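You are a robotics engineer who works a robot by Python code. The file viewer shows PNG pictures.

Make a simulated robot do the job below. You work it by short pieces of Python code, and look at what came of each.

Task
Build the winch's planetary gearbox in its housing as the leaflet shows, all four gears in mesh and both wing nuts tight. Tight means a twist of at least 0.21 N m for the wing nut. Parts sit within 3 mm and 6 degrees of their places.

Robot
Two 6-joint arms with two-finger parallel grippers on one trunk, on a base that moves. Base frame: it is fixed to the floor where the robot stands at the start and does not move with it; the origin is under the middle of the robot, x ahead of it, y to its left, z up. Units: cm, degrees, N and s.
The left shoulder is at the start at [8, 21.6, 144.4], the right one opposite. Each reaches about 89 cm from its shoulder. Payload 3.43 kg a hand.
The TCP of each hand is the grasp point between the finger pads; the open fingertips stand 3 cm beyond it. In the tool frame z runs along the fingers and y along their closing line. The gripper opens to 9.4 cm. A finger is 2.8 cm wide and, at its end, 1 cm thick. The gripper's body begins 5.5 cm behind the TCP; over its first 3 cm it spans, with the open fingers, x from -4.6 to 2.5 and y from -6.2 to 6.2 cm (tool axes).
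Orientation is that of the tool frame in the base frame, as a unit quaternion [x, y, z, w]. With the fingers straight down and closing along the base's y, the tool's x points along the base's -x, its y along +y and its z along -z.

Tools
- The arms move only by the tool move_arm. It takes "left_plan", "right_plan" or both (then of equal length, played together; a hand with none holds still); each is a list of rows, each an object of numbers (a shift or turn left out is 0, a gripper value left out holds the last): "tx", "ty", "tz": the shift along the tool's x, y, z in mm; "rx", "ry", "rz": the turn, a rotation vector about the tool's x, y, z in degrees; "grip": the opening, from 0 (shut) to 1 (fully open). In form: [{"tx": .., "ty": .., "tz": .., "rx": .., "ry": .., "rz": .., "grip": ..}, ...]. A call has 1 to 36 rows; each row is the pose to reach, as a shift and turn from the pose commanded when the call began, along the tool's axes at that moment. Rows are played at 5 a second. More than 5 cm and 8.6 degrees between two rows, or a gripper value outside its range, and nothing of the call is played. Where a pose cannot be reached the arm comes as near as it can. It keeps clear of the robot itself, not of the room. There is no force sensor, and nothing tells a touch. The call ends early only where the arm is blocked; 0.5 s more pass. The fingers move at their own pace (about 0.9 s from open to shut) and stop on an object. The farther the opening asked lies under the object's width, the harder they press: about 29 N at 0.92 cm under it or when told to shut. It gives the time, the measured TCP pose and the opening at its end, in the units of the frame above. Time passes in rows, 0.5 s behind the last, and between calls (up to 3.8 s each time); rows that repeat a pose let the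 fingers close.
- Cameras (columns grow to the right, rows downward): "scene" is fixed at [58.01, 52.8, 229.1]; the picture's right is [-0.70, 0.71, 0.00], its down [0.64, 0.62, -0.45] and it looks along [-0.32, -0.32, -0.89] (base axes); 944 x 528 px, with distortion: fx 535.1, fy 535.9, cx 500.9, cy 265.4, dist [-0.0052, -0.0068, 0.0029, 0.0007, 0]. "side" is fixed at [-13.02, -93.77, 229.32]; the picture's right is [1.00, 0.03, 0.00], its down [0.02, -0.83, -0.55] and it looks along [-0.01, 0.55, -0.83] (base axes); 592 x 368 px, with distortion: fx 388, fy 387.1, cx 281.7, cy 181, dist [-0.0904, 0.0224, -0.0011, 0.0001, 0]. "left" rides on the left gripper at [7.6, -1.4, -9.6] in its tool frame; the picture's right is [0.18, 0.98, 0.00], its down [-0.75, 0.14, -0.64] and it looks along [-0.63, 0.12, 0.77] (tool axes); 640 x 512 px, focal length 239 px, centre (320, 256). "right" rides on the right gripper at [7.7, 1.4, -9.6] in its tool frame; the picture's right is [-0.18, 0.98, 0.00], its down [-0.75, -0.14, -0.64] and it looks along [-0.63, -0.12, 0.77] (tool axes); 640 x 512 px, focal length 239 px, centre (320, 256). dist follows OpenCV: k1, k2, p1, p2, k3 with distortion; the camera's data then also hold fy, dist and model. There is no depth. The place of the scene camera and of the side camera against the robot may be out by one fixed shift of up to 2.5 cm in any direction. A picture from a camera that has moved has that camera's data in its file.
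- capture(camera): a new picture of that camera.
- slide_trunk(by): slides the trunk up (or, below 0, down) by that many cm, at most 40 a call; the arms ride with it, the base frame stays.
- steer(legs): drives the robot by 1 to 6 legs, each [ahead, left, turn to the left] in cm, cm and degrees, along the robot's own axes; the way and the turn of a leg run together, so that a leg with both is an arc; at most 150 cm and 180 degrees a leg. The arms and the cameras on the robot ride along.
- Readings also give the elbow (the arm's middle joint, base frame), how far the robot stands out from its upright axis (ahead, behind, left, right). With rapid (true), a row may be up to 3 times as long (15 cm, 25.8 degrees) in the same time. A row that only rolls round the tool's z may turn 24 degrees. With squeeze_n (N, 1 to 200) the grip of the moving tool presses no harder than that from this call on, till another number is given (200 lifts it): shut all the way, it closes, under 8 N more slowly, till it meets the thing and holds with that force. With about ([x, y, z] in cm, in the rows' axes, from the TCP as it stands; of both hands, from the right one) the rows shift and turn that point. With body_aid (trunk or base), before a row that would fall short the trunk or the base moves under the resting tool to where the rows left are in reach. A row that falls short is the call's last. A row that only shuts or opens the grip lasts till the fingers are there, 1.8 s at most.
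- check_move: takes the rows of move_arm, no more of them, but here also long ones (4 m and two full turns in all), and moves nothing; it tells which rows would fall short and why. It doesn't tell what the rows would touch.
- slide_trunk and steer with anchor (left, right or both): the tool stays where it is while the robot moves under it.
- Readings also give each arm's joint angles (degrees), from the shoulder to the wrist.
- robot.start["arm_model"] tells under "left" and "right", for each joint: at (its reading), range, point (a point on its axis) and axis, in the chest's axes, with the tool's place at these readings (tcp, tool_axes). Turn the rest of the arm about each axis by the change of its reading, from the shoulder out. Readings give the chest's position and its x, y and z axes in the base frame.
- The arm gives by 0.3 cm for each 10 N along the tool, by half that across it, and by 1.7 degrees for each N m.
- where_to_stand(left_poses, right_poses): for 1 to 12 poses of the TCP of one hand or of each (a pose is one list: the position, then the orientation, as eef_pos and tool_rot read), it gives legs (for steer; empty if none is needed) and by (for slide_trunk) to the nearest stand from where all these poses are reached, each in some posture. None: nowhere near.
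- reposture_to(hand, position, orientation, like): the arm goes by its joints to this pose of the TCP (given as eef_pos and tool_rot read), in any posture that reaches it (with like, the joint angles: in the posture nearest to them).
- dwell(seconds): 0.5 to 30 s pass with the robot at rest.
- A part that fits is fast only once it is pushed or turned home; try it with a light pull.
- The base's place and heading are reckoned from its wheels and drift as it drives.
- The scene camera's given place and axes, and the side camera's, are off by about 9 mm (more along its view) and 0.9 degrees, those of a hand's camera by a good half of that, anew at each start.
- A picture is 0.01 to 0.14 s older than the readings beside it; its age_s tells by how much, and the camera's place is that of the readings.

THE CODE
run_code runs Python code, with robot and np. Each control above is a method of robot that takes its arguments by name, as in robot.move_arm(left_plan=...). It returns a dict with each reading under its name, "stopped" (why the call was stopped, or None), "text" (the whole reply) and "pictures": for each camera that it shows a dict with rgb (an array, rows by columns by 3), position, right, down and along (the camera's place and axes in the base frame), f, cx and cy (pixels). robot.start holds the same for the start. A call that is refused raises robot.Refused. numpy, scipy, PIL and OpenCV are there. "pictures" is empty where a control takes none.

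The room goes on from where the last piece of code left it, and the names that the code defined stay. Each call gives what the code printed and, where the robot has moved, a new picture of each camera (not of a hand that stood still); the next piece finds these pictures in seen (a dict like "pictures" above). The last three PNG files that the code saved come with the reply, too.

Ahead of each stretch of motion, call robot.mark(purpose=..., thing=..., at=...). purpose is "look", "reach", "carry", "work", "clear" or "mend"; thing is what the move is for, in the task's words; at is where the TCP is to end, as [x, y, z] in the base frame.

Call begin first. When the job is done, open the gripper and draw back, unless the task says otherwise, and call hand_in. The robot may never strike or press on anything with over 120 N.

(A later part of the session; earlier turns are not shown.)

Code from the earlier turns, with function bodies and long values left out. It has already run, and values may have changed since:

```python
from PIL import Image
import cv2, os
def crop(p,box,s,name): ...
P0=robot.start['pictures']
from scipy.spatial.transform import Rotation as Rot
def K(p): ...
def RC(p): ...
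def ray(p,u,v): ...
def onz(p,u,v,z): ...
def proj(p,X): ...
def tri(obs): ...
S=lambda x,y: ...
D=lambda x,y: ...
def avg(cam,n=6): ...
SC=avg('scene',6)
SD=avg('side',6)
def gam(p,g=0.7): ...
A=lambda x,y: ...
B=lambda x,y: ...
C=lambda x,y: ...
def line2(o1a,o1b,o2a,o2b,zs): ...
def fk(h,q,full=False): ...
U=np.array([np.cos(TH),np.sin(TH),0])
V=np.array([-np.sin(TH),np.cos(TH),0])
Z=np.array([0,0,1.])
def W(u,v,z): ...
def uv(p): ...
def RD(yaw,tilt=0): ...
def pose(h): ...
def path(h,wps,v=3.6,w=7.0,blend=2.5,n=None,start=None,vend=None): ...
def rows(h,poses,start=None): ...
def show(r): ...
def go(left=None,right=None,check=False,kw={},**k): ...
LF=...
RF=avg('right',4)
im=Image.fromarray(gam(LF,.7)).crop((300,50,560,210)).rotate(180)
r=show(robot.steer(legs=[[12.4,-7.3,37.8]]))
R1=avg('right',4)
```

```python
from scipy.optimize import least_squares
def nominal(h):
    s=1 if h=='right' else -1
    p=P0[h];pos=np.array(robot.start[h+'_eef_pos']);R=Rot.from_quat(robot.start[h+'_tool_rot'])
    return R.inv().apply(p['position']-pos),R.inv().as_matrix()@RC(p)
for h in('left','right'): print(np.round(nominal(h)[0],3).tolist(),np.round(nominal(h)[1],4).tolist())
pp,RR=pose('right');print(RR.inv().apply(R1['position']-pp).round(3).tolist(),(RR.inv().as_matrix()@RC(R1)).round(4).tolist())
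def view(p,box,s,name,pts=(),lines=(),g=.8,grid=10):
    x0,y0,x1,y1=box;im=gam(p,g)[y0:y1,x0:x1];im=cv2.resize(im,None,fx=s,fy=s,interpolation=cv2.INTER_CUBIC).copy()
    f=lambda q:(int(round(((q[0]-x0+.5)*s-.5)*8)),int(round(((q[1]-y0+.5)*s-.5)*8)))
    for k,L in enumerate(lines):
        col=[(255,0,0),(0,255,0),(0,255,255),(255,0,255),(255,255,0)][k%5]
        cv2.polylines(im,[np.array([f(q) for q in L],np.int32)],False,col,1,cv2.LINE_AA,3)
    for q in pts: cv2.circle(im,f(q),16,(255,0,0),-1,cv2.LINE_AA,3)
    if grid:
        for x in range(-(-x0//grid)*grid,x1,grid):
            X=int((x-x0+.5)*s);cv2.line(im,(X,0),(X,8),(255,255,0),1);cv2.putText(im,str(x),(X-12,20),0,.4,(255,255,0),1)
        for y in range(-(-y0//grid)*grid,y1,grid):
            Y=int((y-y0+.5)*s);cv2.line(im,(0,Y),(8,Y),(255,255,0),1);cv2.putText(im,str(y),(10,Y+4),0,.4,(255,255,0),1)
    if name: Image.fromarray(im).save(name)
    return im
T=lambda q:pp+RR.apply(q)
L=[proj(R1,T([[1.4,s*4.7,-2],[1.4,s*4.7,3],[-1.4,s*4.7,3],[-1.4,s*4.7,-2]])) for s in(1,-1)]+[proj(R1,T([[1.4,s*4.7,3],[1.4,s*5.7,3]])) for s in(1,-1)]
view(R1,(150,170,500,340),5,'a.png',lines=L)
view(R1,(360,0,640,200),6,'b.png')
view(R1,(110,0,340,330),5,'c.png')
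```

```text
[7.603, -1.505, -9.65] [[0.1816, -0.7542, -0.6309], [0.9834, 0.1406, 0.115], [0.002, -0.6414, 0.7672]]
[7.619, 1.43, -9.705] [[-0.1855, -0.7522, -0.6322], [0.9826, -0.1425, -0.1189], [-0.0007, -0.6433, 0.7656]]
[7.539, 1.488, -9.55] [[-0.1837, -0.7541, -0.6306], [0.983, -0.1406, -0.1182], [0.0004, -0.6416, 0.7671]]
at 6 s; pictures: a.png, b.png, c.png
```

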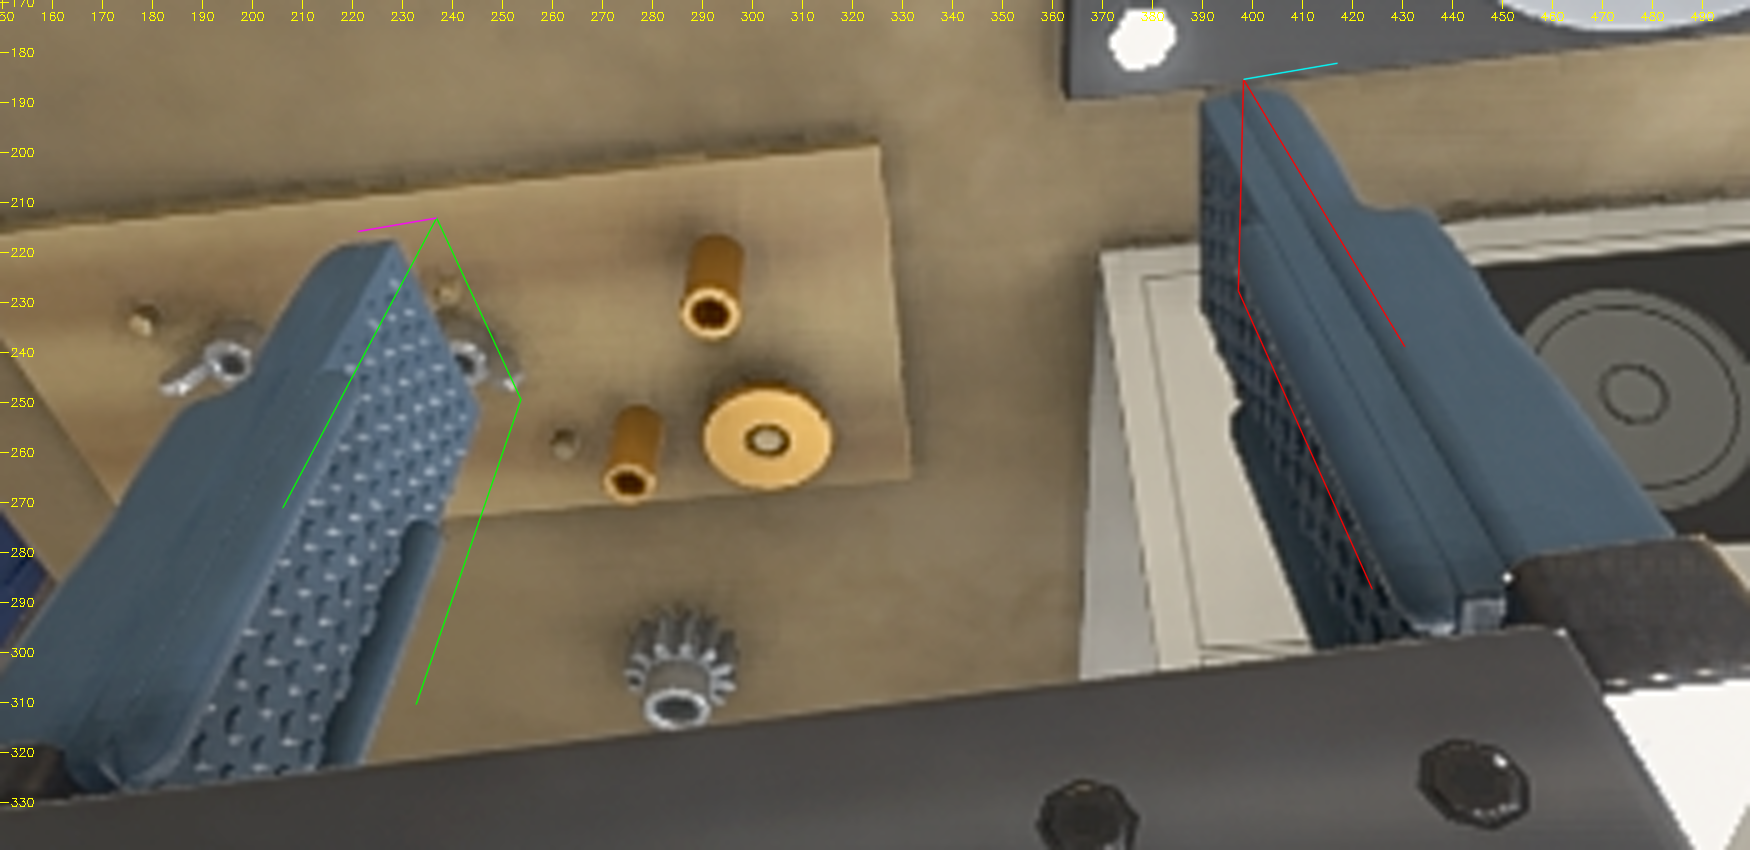

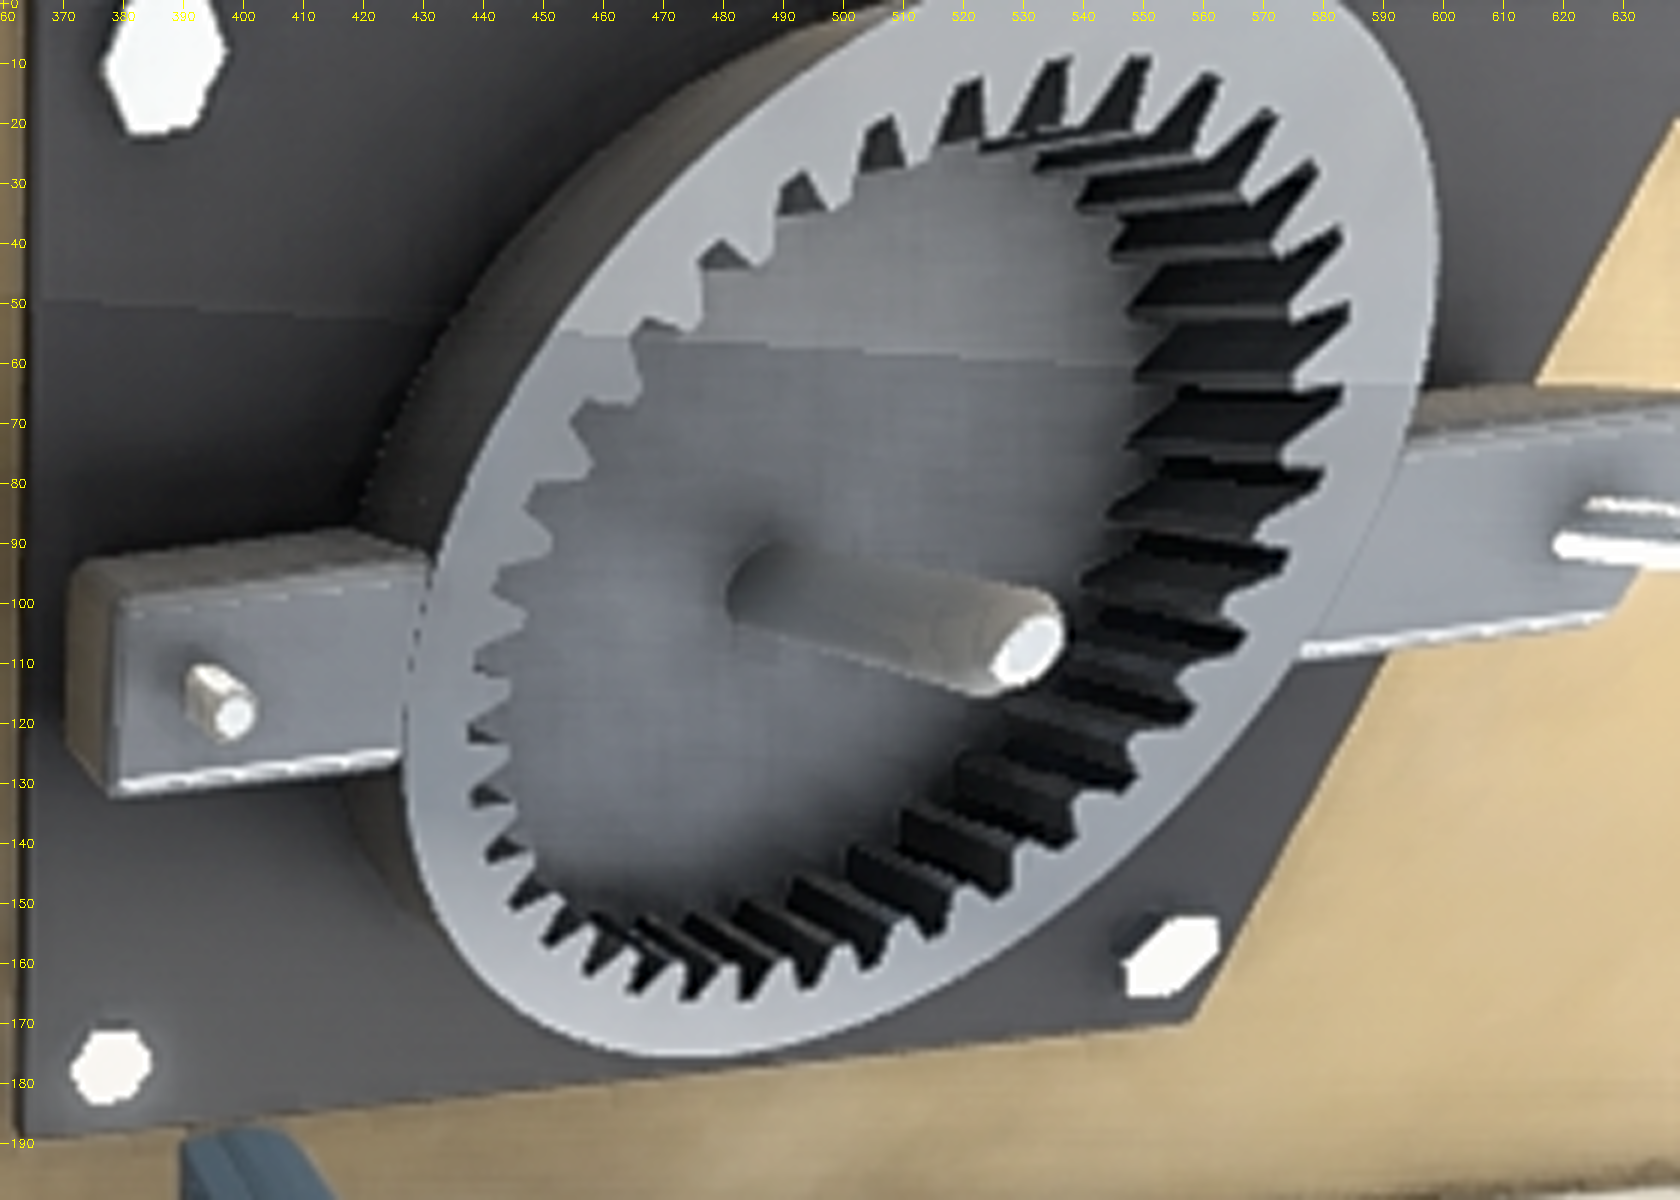

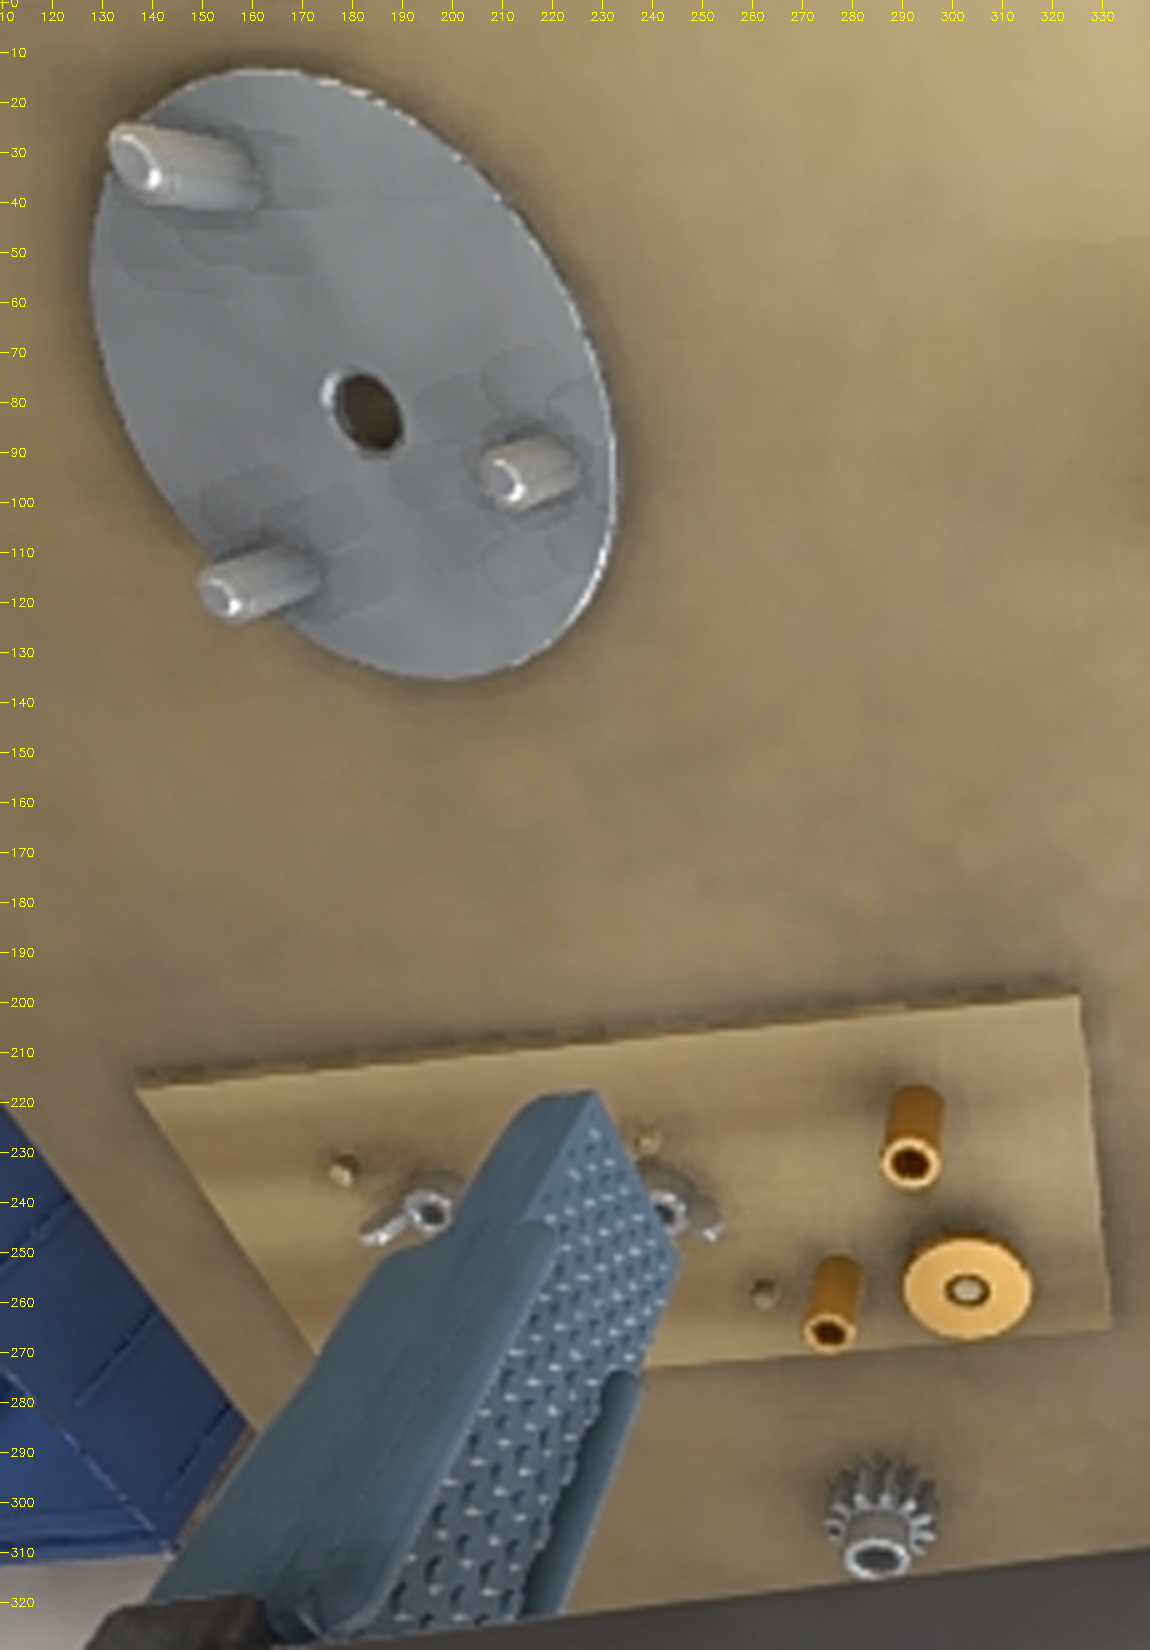

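```python
caps=[robot.capture(camera='right')['pictures']['right'] for i in range(2)]
for c in caps+[R1]: print(c['position'],np.round(c['along'],4).tolist())
MN={'right':(np.array([7.6,1.44,-9.62]),Rot.from_matrix(np.array([[-0.1837,-0.7539,-0.6307],[0.983,-0.1409,-0.1179],[0,-0.6417,0.767]]))),
    'left':(np.array([7.6,-1.44,-9.62]),Rot.from_matrix(np.array([[0.1837,-0.7539,-0.6307],[0.983,0.1409,0.1179],[0,-0.6417,0.767]])))}
def toolpose(p,h):
    R=Rot.from_matrix(RC(p))*MN[h][1].inv();return np.array(p['position'])-R.apply(MN[h][0]),R
DL={'right':np.zeros(6),'left':np.zeros(6)}
def mount(h,d=None):
    d=DL[h] if d is None else d
    return MN[h][0]+d[:3],Rot.from_rotvec(np.radians(d[3:]))*MN[h][1]
def mk(p,pos,R):
    q=dict(p);m=R.as_matrix();q.update(position=pos,right=m[:,0],down=m[:,1],along=m[:,2]);return q
def cal(p,h='right',d=None,tp=None):
    t,R=tp or toolpose(p,h);mp,mr=mount(h,d);return mk(p,t+R.apply(mp),R*mr)
def incam(p,h='right',d=None): return mk(p,*mount(h,d))
FP={'right':[((1.4,-4.7,3),(228,217.5)),((-1.4,-4.7,3),(245.5,252)),((1.4,4.7,3),(390,189.5)),((-1.4,4.7,3),(390,231.5))]}
f=lambda d:np.r_[np.concatenate([proj(incam(R1,'right',d),X)[0]-u for X,u in FP['right']])/.7,d[:3]/.3,d[3:]/.3]
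DL['right']=least_squares(f,np.zeros(6)).x;print(DL['right'],f(DL['right']))
c=incam(R1)
for u_ in [(390,189.5),(408,189),(421,211),(433,211),(452,236),(484,277),(443,290),(228,217.5),(214,219.5),(199,246),(187,251),(150,297)]:
    o,r=ray(c,*u_);print(u_,o+r*(1.4-o[0])/r[0])
R1c,RFc=cal(R1),cal(RF)
for n,a,b,s in [('washer',(303,257.5),(562.3,291.7),S(590,508)),('b1',(291.5,232),(555.2,282.7),S(624,438)),('b2',(275.5,266),(540.3,308.5),S(542,480)),('g2',(285,311),(549.3,333),S(445,607)),('bolt1',(386.5,9),(617,124),S(884,304)),('bolt2',(377.7,177),(630,209),S(785,457)),('pin',(210,96),(488.7,244),S(688,246)),('tray',(325.3,199),(571.7,245.2),S(701,445))]:
    X,e=tri([(R1c,*a),(RFc,*b)]);X2,e2=tri([(R1c,*a),s]);print(n,uv(X),e,uv(X2),e2)
print(toolpose(R1,'right')[0],pose('right')[0])
```

```text
[ 45.41  -2.42 110.7 ] [0.6342, 0.1153, -0.7645]
[ 45.41  -2.42 110.7 ] [0.6342, 0.1153, -0.7645]
[ 45.41  -2.42 110.7 ] [0.6342, 0.1153, -0.7645]
[-0.02  0.51  0.3  -0.07 -0.02 -0.14] [ 0.06 -1.03  0.59  1.3  -0.07 -0.15 -0.29 -0.08 -0.05  1.68  0.99 -0.25 -0.08 -0.46]
(390, 189.5) [1.4  4.7  2.99]
(408, 189) [1.4  5.58 2.7 ]
(421, 211) [1.4  5.51 0.37]
(433, 211) [1.4  5.99 0.21]
(452, 236) [ 1.4   6.01 -1.74]
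(484, 277) [ 1.4   6.06 -3.98]
(443, 290) [ 1.4   4.7  -4.31]
(228, 217.5) [ 1.4  -4.67  2.91]
(214, 219.5) [ 1.4  -5.57  2.96]
(199, 246) [ 1.4  -5.44  0.35]
(187, 251) [ 1.4  -5.98  0.06]
(150, 297) [ 1.4  -6.26 -2.88]
washer [ 61.88 -18.05  87.82] [0.13, 0.13] [ 61.51 -18.4   88.59] [0.37, 0.37]
b1 [ 57.35 -18.59  88.74] [0.13, 0.13] [ 56.81 -18.77  89.88] [0.29, 0.29]
b2 [ 62.1  -21.47  88.77] [0.08, 0.08] [ 61.64 -21.77  89.57] [0.47, 0.47]
g2 [ 71.41 -22.16  88.43] [0.11, 0.11] [ 71.16 -22.57  88.91] [0.45, 0.45]
bolt1 [41.   -9.09 86.62] [0.17, 0.17] [40.93 -9.54 88.41] [0.3, 0.3]
bolt2 [53.06 -9.05 86.59] [0.17, 0.17] [52.56 -9.56 88.04] [0.06, 0.06]
pin [ 44.5  -22.5   88.71] [0.14, 0.14] [ 44.35 -21.67  92.35] [0.41, 0.41]
tray [ 55.13 -14.65  86.22] [0.12, 0.12] [ 54.5  -14.89  87.81] [0.2, 0.2]
[ 53.06  -1.05 101.11] [ 53.02  -1.11 101.18]
at 6 s; pictures: none, as the robot has not moved
```

```python
robot.mark(purpose='reach',thing='thrust washer',at=list(W(61.8,-18.1,91)))
r=go(right=[(W(57,-18.5,99),RD(70),.7),(W(61.8,-18.1,94.5),RD(106),.52)])
R2=avg('right',4)
print(toolpose(R2,'right')[0])
view(R2,(0,0,640,340),3,'a.png',grid=20)
```

```text
t 10.1 stopped None chest [14.14, -2.72, 148.37] base [14.01, -2.89, 38.3]
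  left [ 39.59  51.52 111.8 ] uv [52.19 38.7 ] yaw 54.3 z [ 36.4  51.3 -77.7] grip 9.42 [2.6, 2.4, 0.0, 123.1, -8.5, -87.4, 10.8]
  right [64.45 -0.33 94.37] uv [ 61.89 -17.97] yaw 105.8 z [  -0.2   -0.9 -100. ] grip 4.89 [13.3, -2.6, 0.0, 104.4, -0.3, -102.0, -80.7]
[64.56 -0.29 94.39]
at 10 s; pictures: scene, right, side, a.png
```

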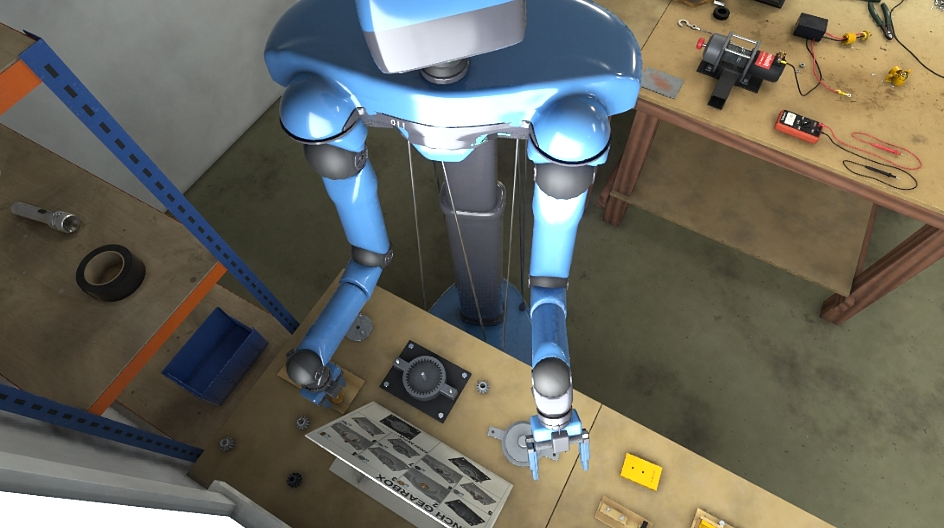

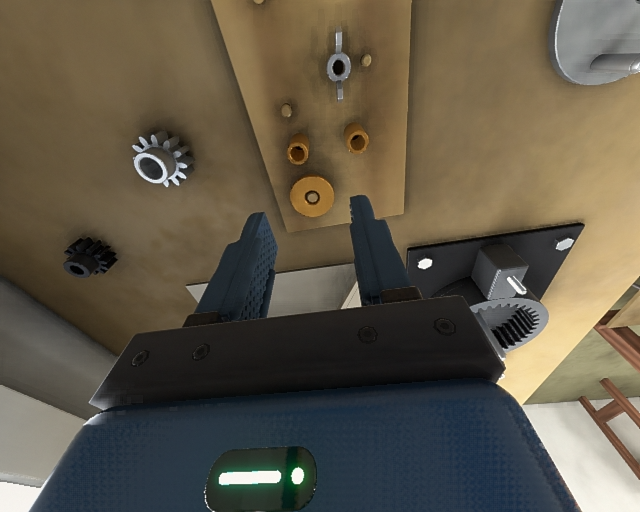

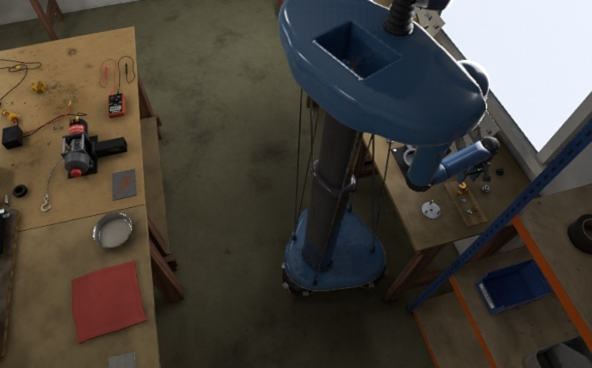

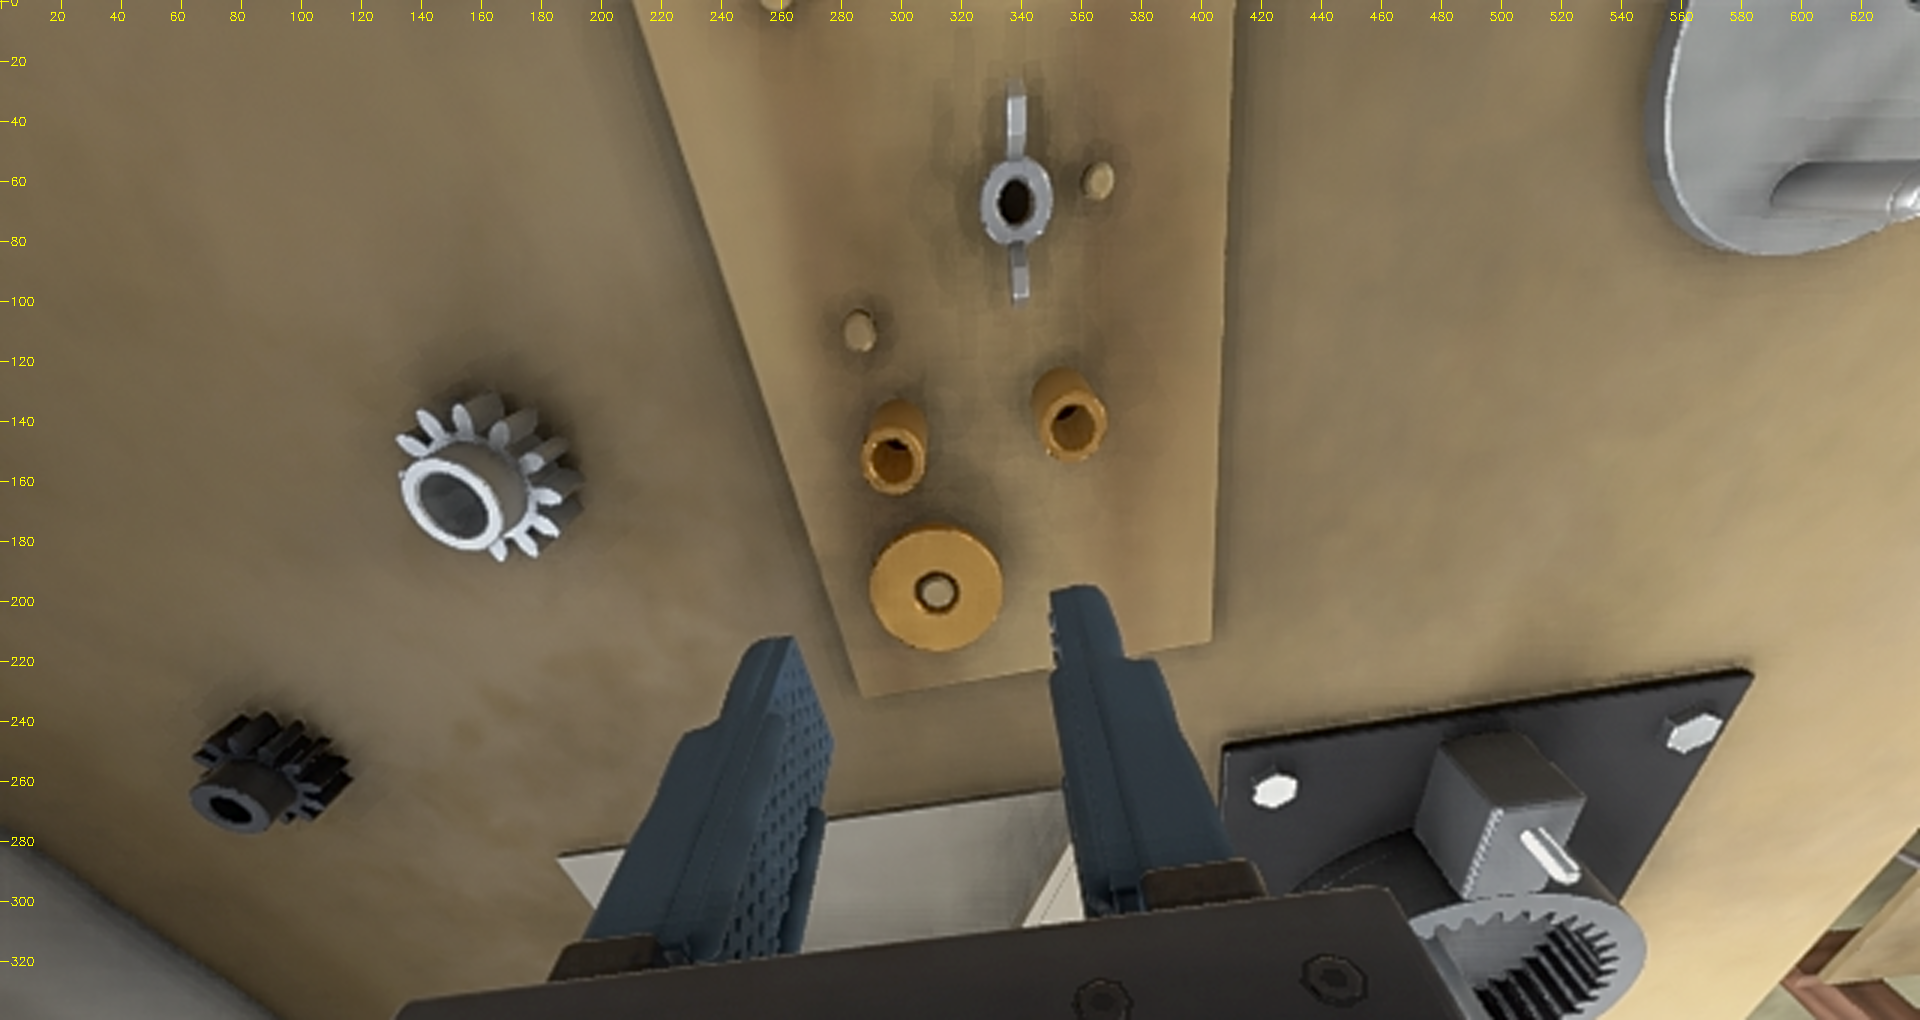

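```python
from scipy.ndimage import map_coordinates, gaussian_filter1d
def samp(p,X,order=3):
    q=proj(p,X.reshape(-1,3));im=p['rgb'].astype(float)
    o=np.stack([map_coordinates(im[...,k],[q[:,1],q[:,0]],order=order,mode='nearest') for k in range(3)],-1)
    ok=(q[:,0]>1)&(q[:,0]<im.shape[1]-2)&(q[:,1]>1)&(q[:,1]<im.shape[0]-2)
    return o.reshape(X.shape[:-1]+(3,)),ok.reshape(X.shape[:-1])
def circ(c,r,n=60,a0=0,a1=360):
    a=np.radians(np.linspace(a0,a1,n));return np.array(c)+r*np.c_[np.cos(a),np.sin(a),0*a]
def fitc(p,c,r,win=.15,pol=0,arc=None,it=3,fixr=False,wt=(1,1,1)):
    """horizontal circle in picture p at height c[2]; pol +1: brighter inside. Gives centre, radius, rms, pixel of centre"""
    c=np.array(c,float);a=np.radians(np.arange(0,360,4.) if arc is None else np.concatenate([np.arange(x,y,3.) for x,y in arc]));d=np.c_[np.cos(a),np.sin(a),0*a]
    for k in range(it):
        w=win if k==0 else max(win*.6,.07);s=np.linspace(-w,w,31)
        I,ok=samp(p,c+d[:,None]*(r+s)[None,:,None]);G=np.gradient(I,axis=1)*np.array(wt)
        g=np.linalg.norm(G,axis=2) if pol==0 else -pol*G.sum(2)
        g=gaussian_filter1d(g,1,axis=1);j=g.argmax(1);m=ok.all(1)&(j>0)&(j<30);st=g.max(1);m&=st>.25*np.median(st[m])
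        i=np.where(m)[0];j=j[m];y0,y1,y2=g[i,j-1],g[i,j],g[i,j+1];off=.5*(y0-y2)/(y0-2*y1+y2-1e-9)
        E=c+d[m]*(r+s[j]+off*(s[1]-s[0]))[:,None]
        fr=lambda x:np.hypot(E[:,0]-x[0],E[:,1]-x[1])-(r if fixr else x[2])
        x=least_squares(fr,[c[0],c[1],r],loss='cauchy',f_scale=.02).x;e=fr(x);c[:2]=x[:2];r=r if fixr else x[2]
    return dict(c=c,r=r,mad=float(np.median(abs(e))),n=int(m.sum()),px=proj(p,c)[0],line=proj(p,circ(c,r)))
def fpx(p,px,z,r,**k): return fitc(p,onz(p,*px,z),r,**k)
R2c=cal(R2);OBS={}
def ob(v,n,px): OBS.setdefault(n,{})[v]=np.array(px,float)
VW={'R1':R1,'R2':R2}
jobs={'R1':[('washer',(303,257.5),88,1.5,1),('b1',(291.5,232),88.8,.62,1),('b2',(275.5,266),88.8,.62,1),('g2',(285,311),88.5,.95,1),('bolt1',(386.5,9),86.8,.62,1),('bolt2',(377.7,177),86.8,.62,1),('studR',(398.3,118.5),91,.2,1),('pinA',(209.5,96),88.8,.28,0),('nutA',(242.3,242.3),87.5,.3,-1),('ring',(503,104),89.7,5.5,1),('shaft',(531,107),92.5,.33,1)],
'R2':[('washer',(311.7,196.7),88,1.5,1),('b1',(357,141.7),88.8,.42,-1),('b2',(297.3,152.7),88.8,.42,-1),('g2',(150,167.3),88.5,.95,1),('bolt1',(564,243.3),86.8,.62,1),('bolt2',(424.3,262.8),86.8,.62,1),('nutA',(337.7,67),87.5,.3,-1),('sun',(76.7,268),88.5,.5,-1)]}
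for v,J in jobs.items():
    pc=cal(VW[v]);Ls=[]
    for n,px,z,r,pol in J:
        f_=fpx(pc,px,z,r,pol=pol,win=.4 if n=='ring' else .15);Ls.append(f_['line']);print(v,n,f_['px'],uv(f_['c']),round(f_['r'],3),round(f_['mad'],3),f_['n']);ob(v,n,f_['px'])
    view(VW[v],(50,0,640,330),3,v+'.png',lines=Ls,grid=20)
view(R2,(390,200,600,340),7,'c.png')
```

```text
R1 washer [303.06 257.74] [ 61.86 -18.13  88.  ] 1.558 0.014 90
R1 b1 [291.68 232.26] [ 57.43 -18.69  88.8 ] 0.615 0.012 90
R1 b2 [275.54 266.25] [ 62.18 -21.54  88.8 ] 0.627 0.017 89
R1 g2 [285.02 311.45] [ 71.56 -22.26  88.5 ] 0.976 0.017 90
R1 bolt1 [386.97   9.42] [41.11 -9.25 86.8 ] 0.62 0.016 62
R1 bolt2 [378.11 177.49] [53.09 -9.21 86.8 ] 0.636 0.018 90
R1 studR [398.65 119.13] [47.11 -8.87 91.  ] 0.209 0.007 90
R1 pinA [208.85  95.26] [ 44.49 -22.67  88.8 ] 0.255 0.018 78
R1 nutA [242.05 242.51] [ 59.13 -25.1   87.5 ] 0.296 0.016 65
R1 ring [505.17 101.63] [47.04 -0.82 89.7 ] 5.566 0.01 69
R1 shaft [531.02 108.05] [47.03 -0.82 92.5 ] 0.321 0.007 90
R2 washer [311.85 197.17] [ 61.99 -18.11  88.  ] 1.55 0.019 89
R2 b1 [357.36 142.34] [ 58.59 -21.37  88.8 ] 0.427 0.011 90
R2 b2 [297.15 153.42] [ 62.18 -21.41  88.8 ] 0.428 0.01 90
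R2 g2 [150.33 168.26] [ 71.59 -22.16  88.5 ] 0.95 0.01 89
R2 bolt1 [564.05 244.21] [41.05 -9.   86.8 ] 0.65 0.016 82
R2 bolt2 [424.52 263.43] [53.04 -8.95 86.8 ] 0.651 0.014 88
R2 nutA [338.35  67.21] [ 59.14 -24.93  87.5 ] 0.329 0.009 90
R2 sun [ 76.49 269.82] [ 83.35 -15.45  88.5 ] 0.518 0.018 87
at 10 s; pictures: R1.png, R2.png, c.png
```

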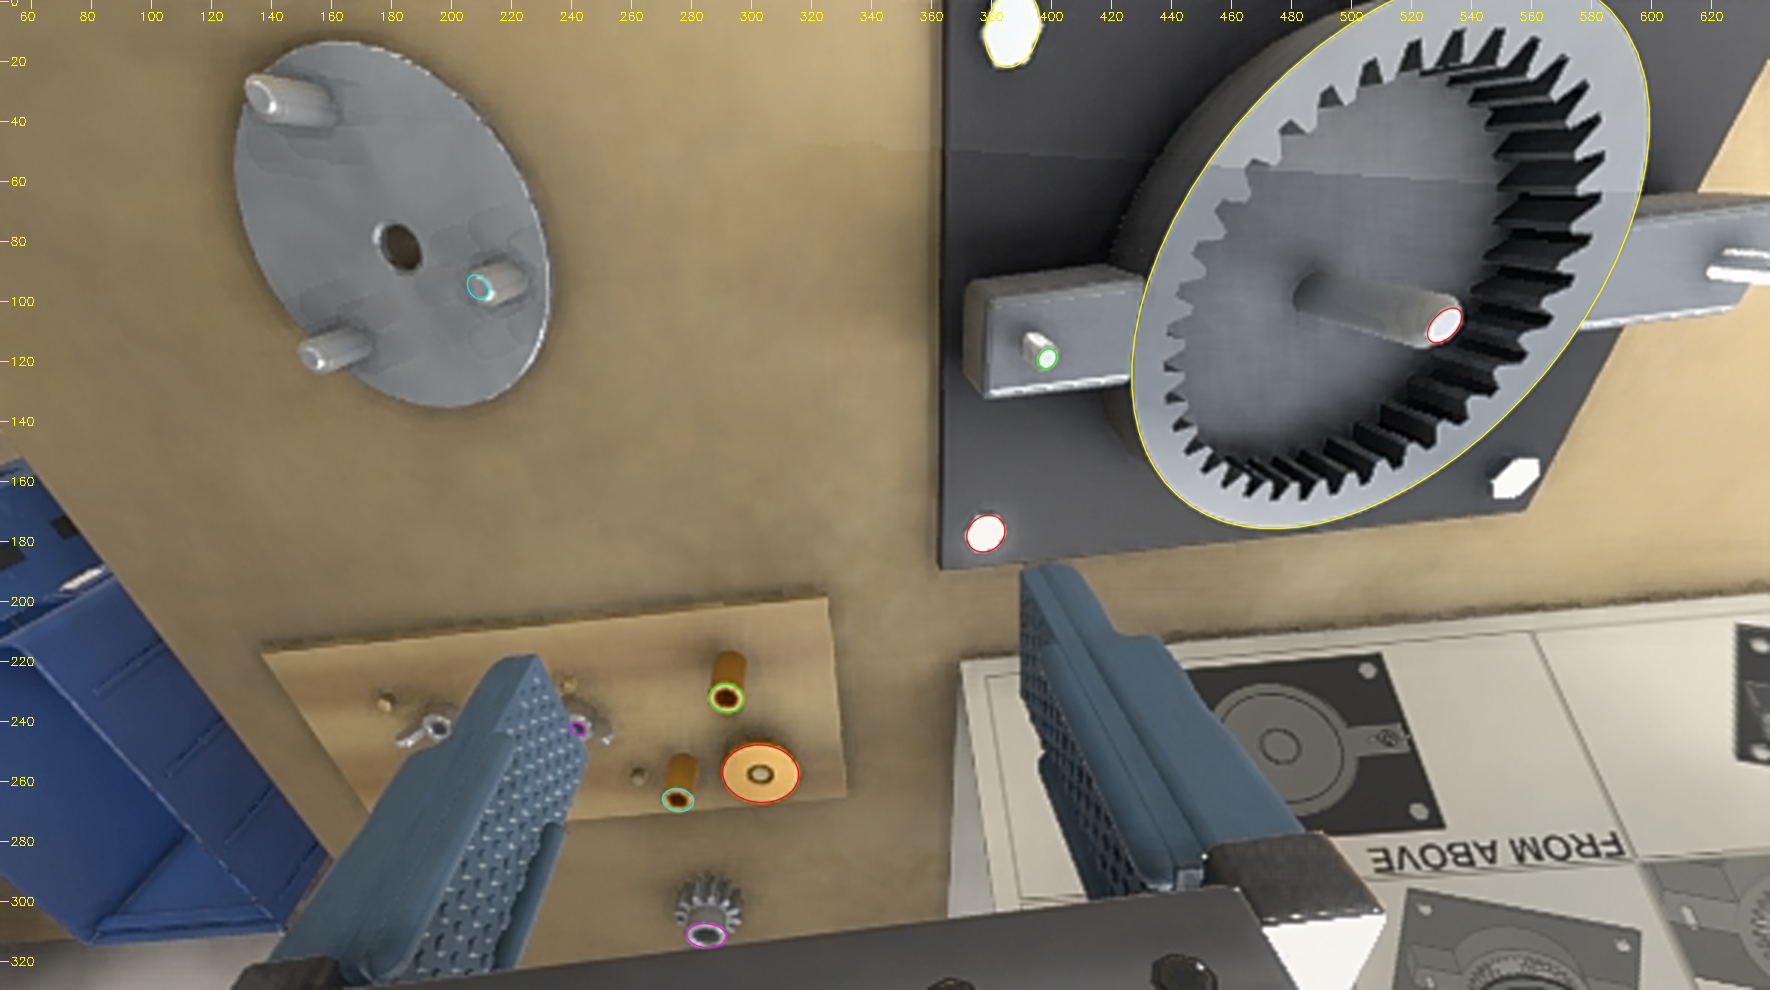

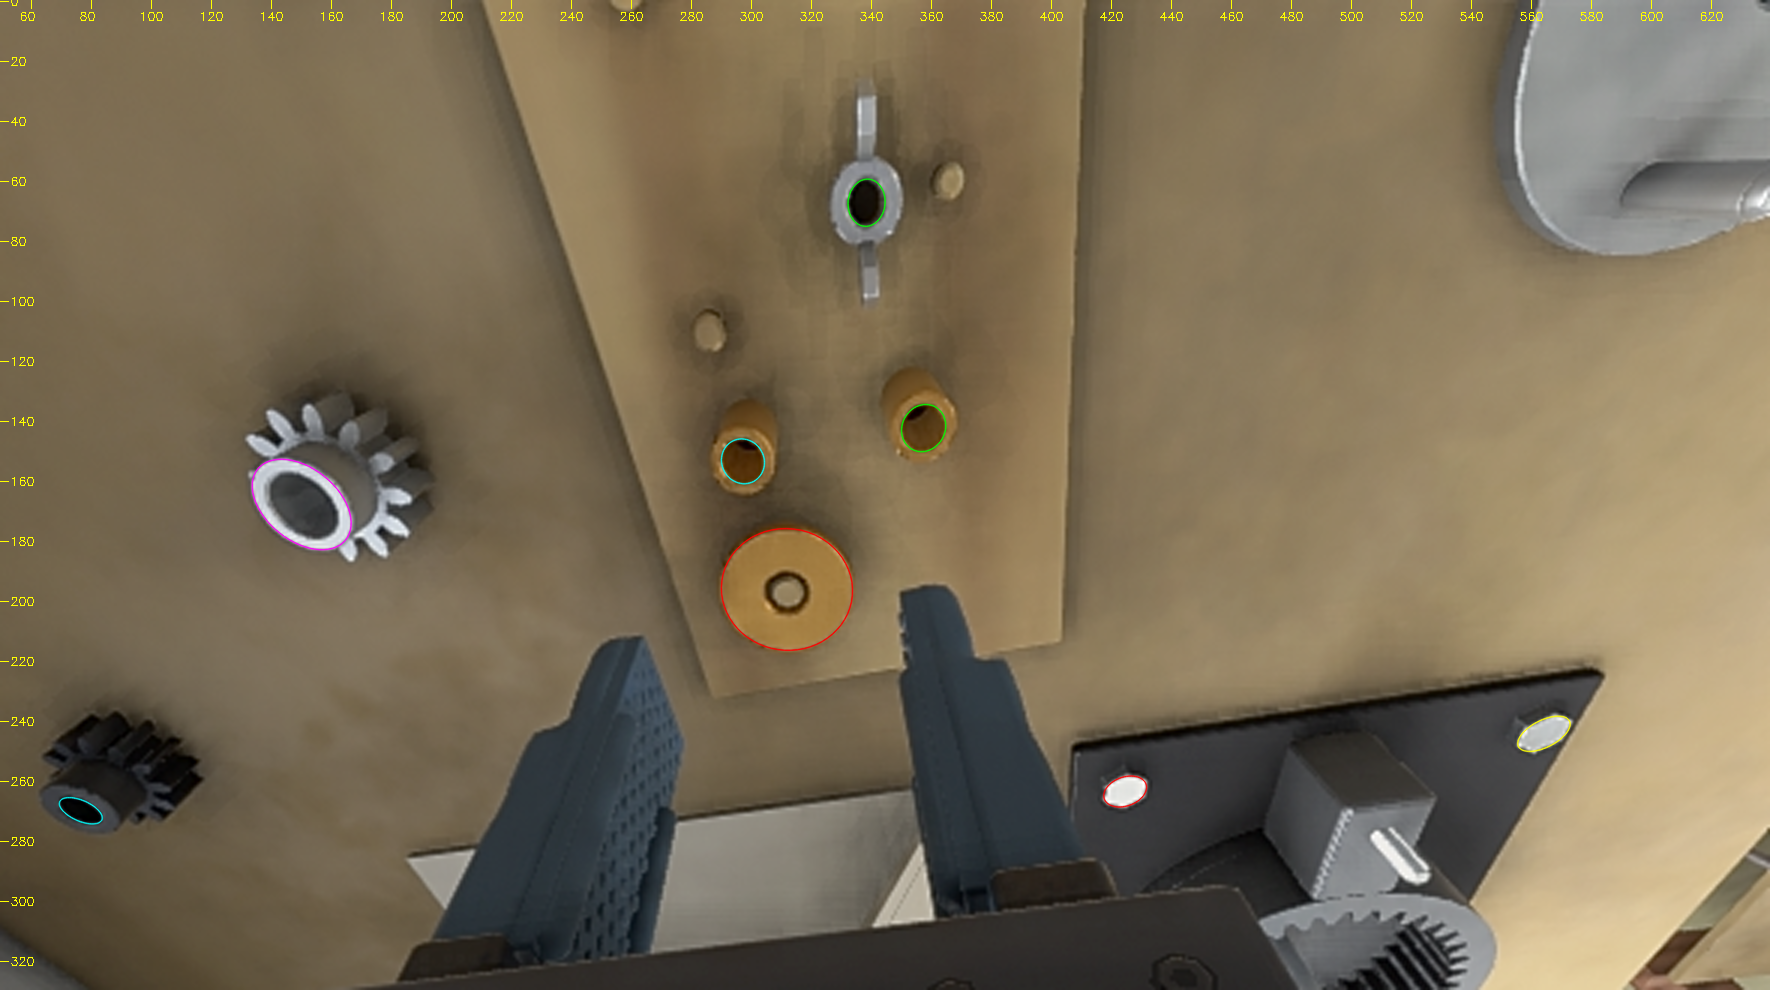

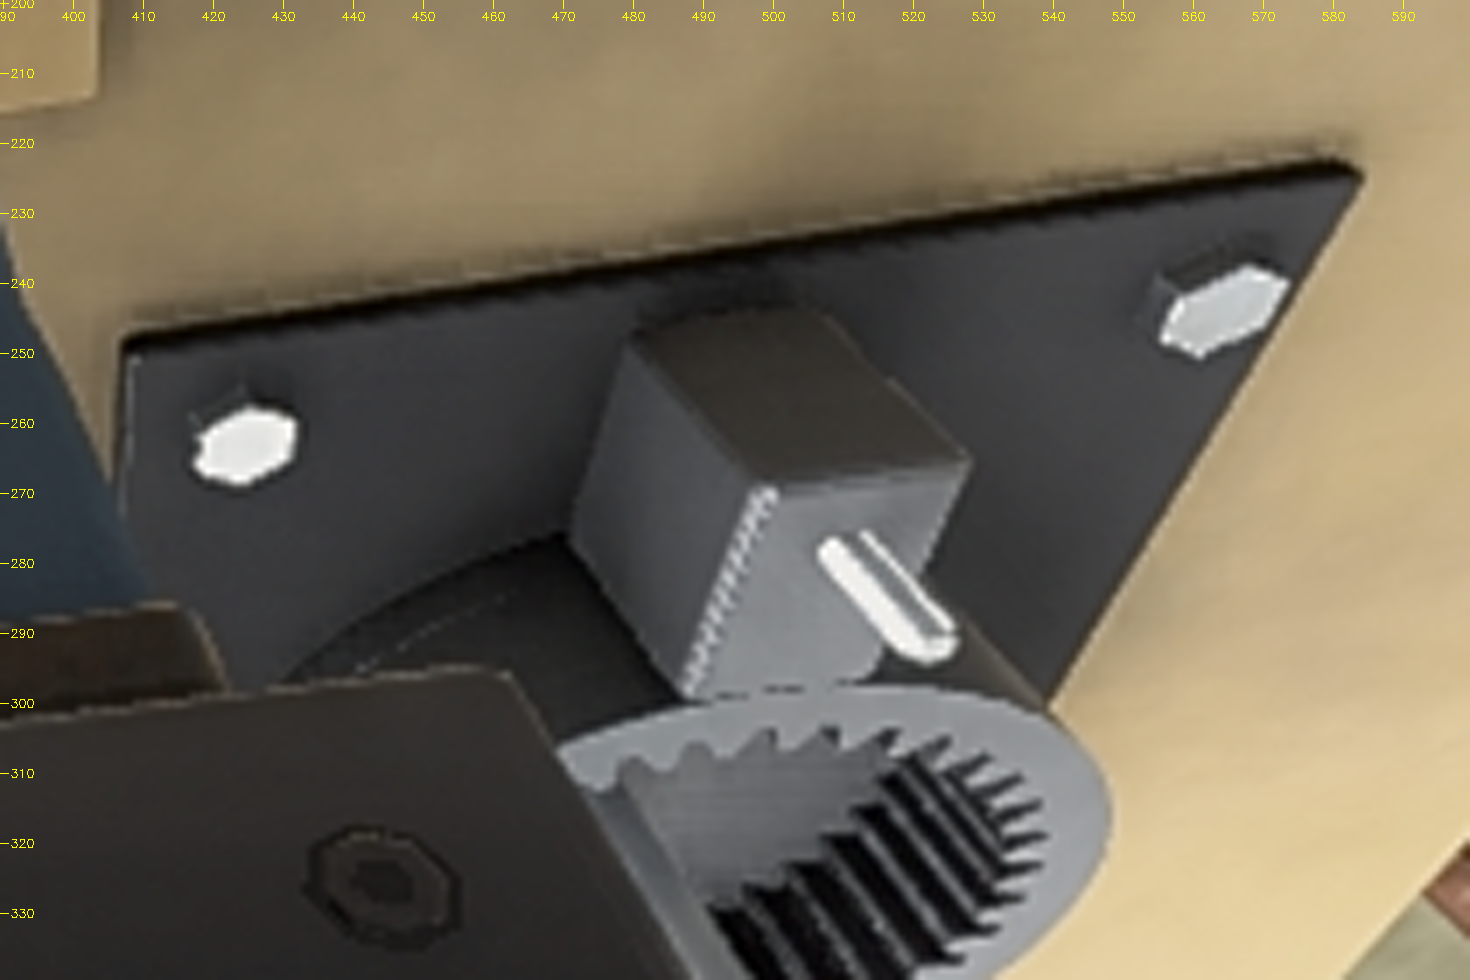

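```python
SD2=avg('side',4);SC2=avg('scene',4)
a=view(SD,(420,165,500,235),10,None,g=.6);b=view(SD2,(420,165,500,235),10,None,g=.6);Image.fromarray(np.hstack([a,b])).save('a.png')
a=view(SC,(270,335,380,425),8,None);b=view(SC2,(270,335,380,425),8,None);Image.fromarray(np.hstack([a,b])).save('b.png')
def top(p,z,box,s=40,name=None,lines=(),g=.8):
    u0,u1,v0,v1=box;uu,vv=np.meshgrid(np.arange(u1,u0,-1/s),np.arange(v1,v0,-1/s),indexing='ij')
    X=uu[...,None]*U+vv[...,None]*V+z*Z;q=proj(p,X.reshape(-1,3)).reshape(uu.shape+(2,)).astype(np.float32)
    im=cv2.remap(gam(p,g),q[...,0],q[...,1],cv2.INTER_CUBIC)
    for k,L in enumerate(lines):
        L=np.array(L);pt=np.c_[(v1-L@V)*s,(u1-L@U)*s]
        cv2.polylines(im,[np.round(pt*8).astype(np.int32)],False,[(255,0,0),(0,255,0),(0,255,255),(255,0,255),(255,255,0)][k%5],1,cv2.LINE_AA,3)
    for x in range(int(np.ceil(v0)),int(v1)+1): cv2.line(im,(int((v1-x)*s),0),(int((v1-x)*s),6),(255,255,0));cv2.putText(im,str(x),(int((v1-x)*s)-10,18),0,.35,(255,255,0))
    for x in range(int(np.ceil(u0)),int(u1)+1): cv2.line(im,(0,int((u1-x)*s)),(6,int((u1-x)*s)),(255,255,0));cv2.putText(im,str(x),(8,int((u1-x)*s)+4),0,.35,(255,255,0))
    if name: Image.fromarray(im).save(name)
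    return im
Image.fromarray(np.vstack([top(cal(p),86.4,(53,67,-38,-12),32) for p in(R1,R2,RF)])).save('c.png')
```

```text
at 10 s; pictures: a.png, b.png, c.png
```

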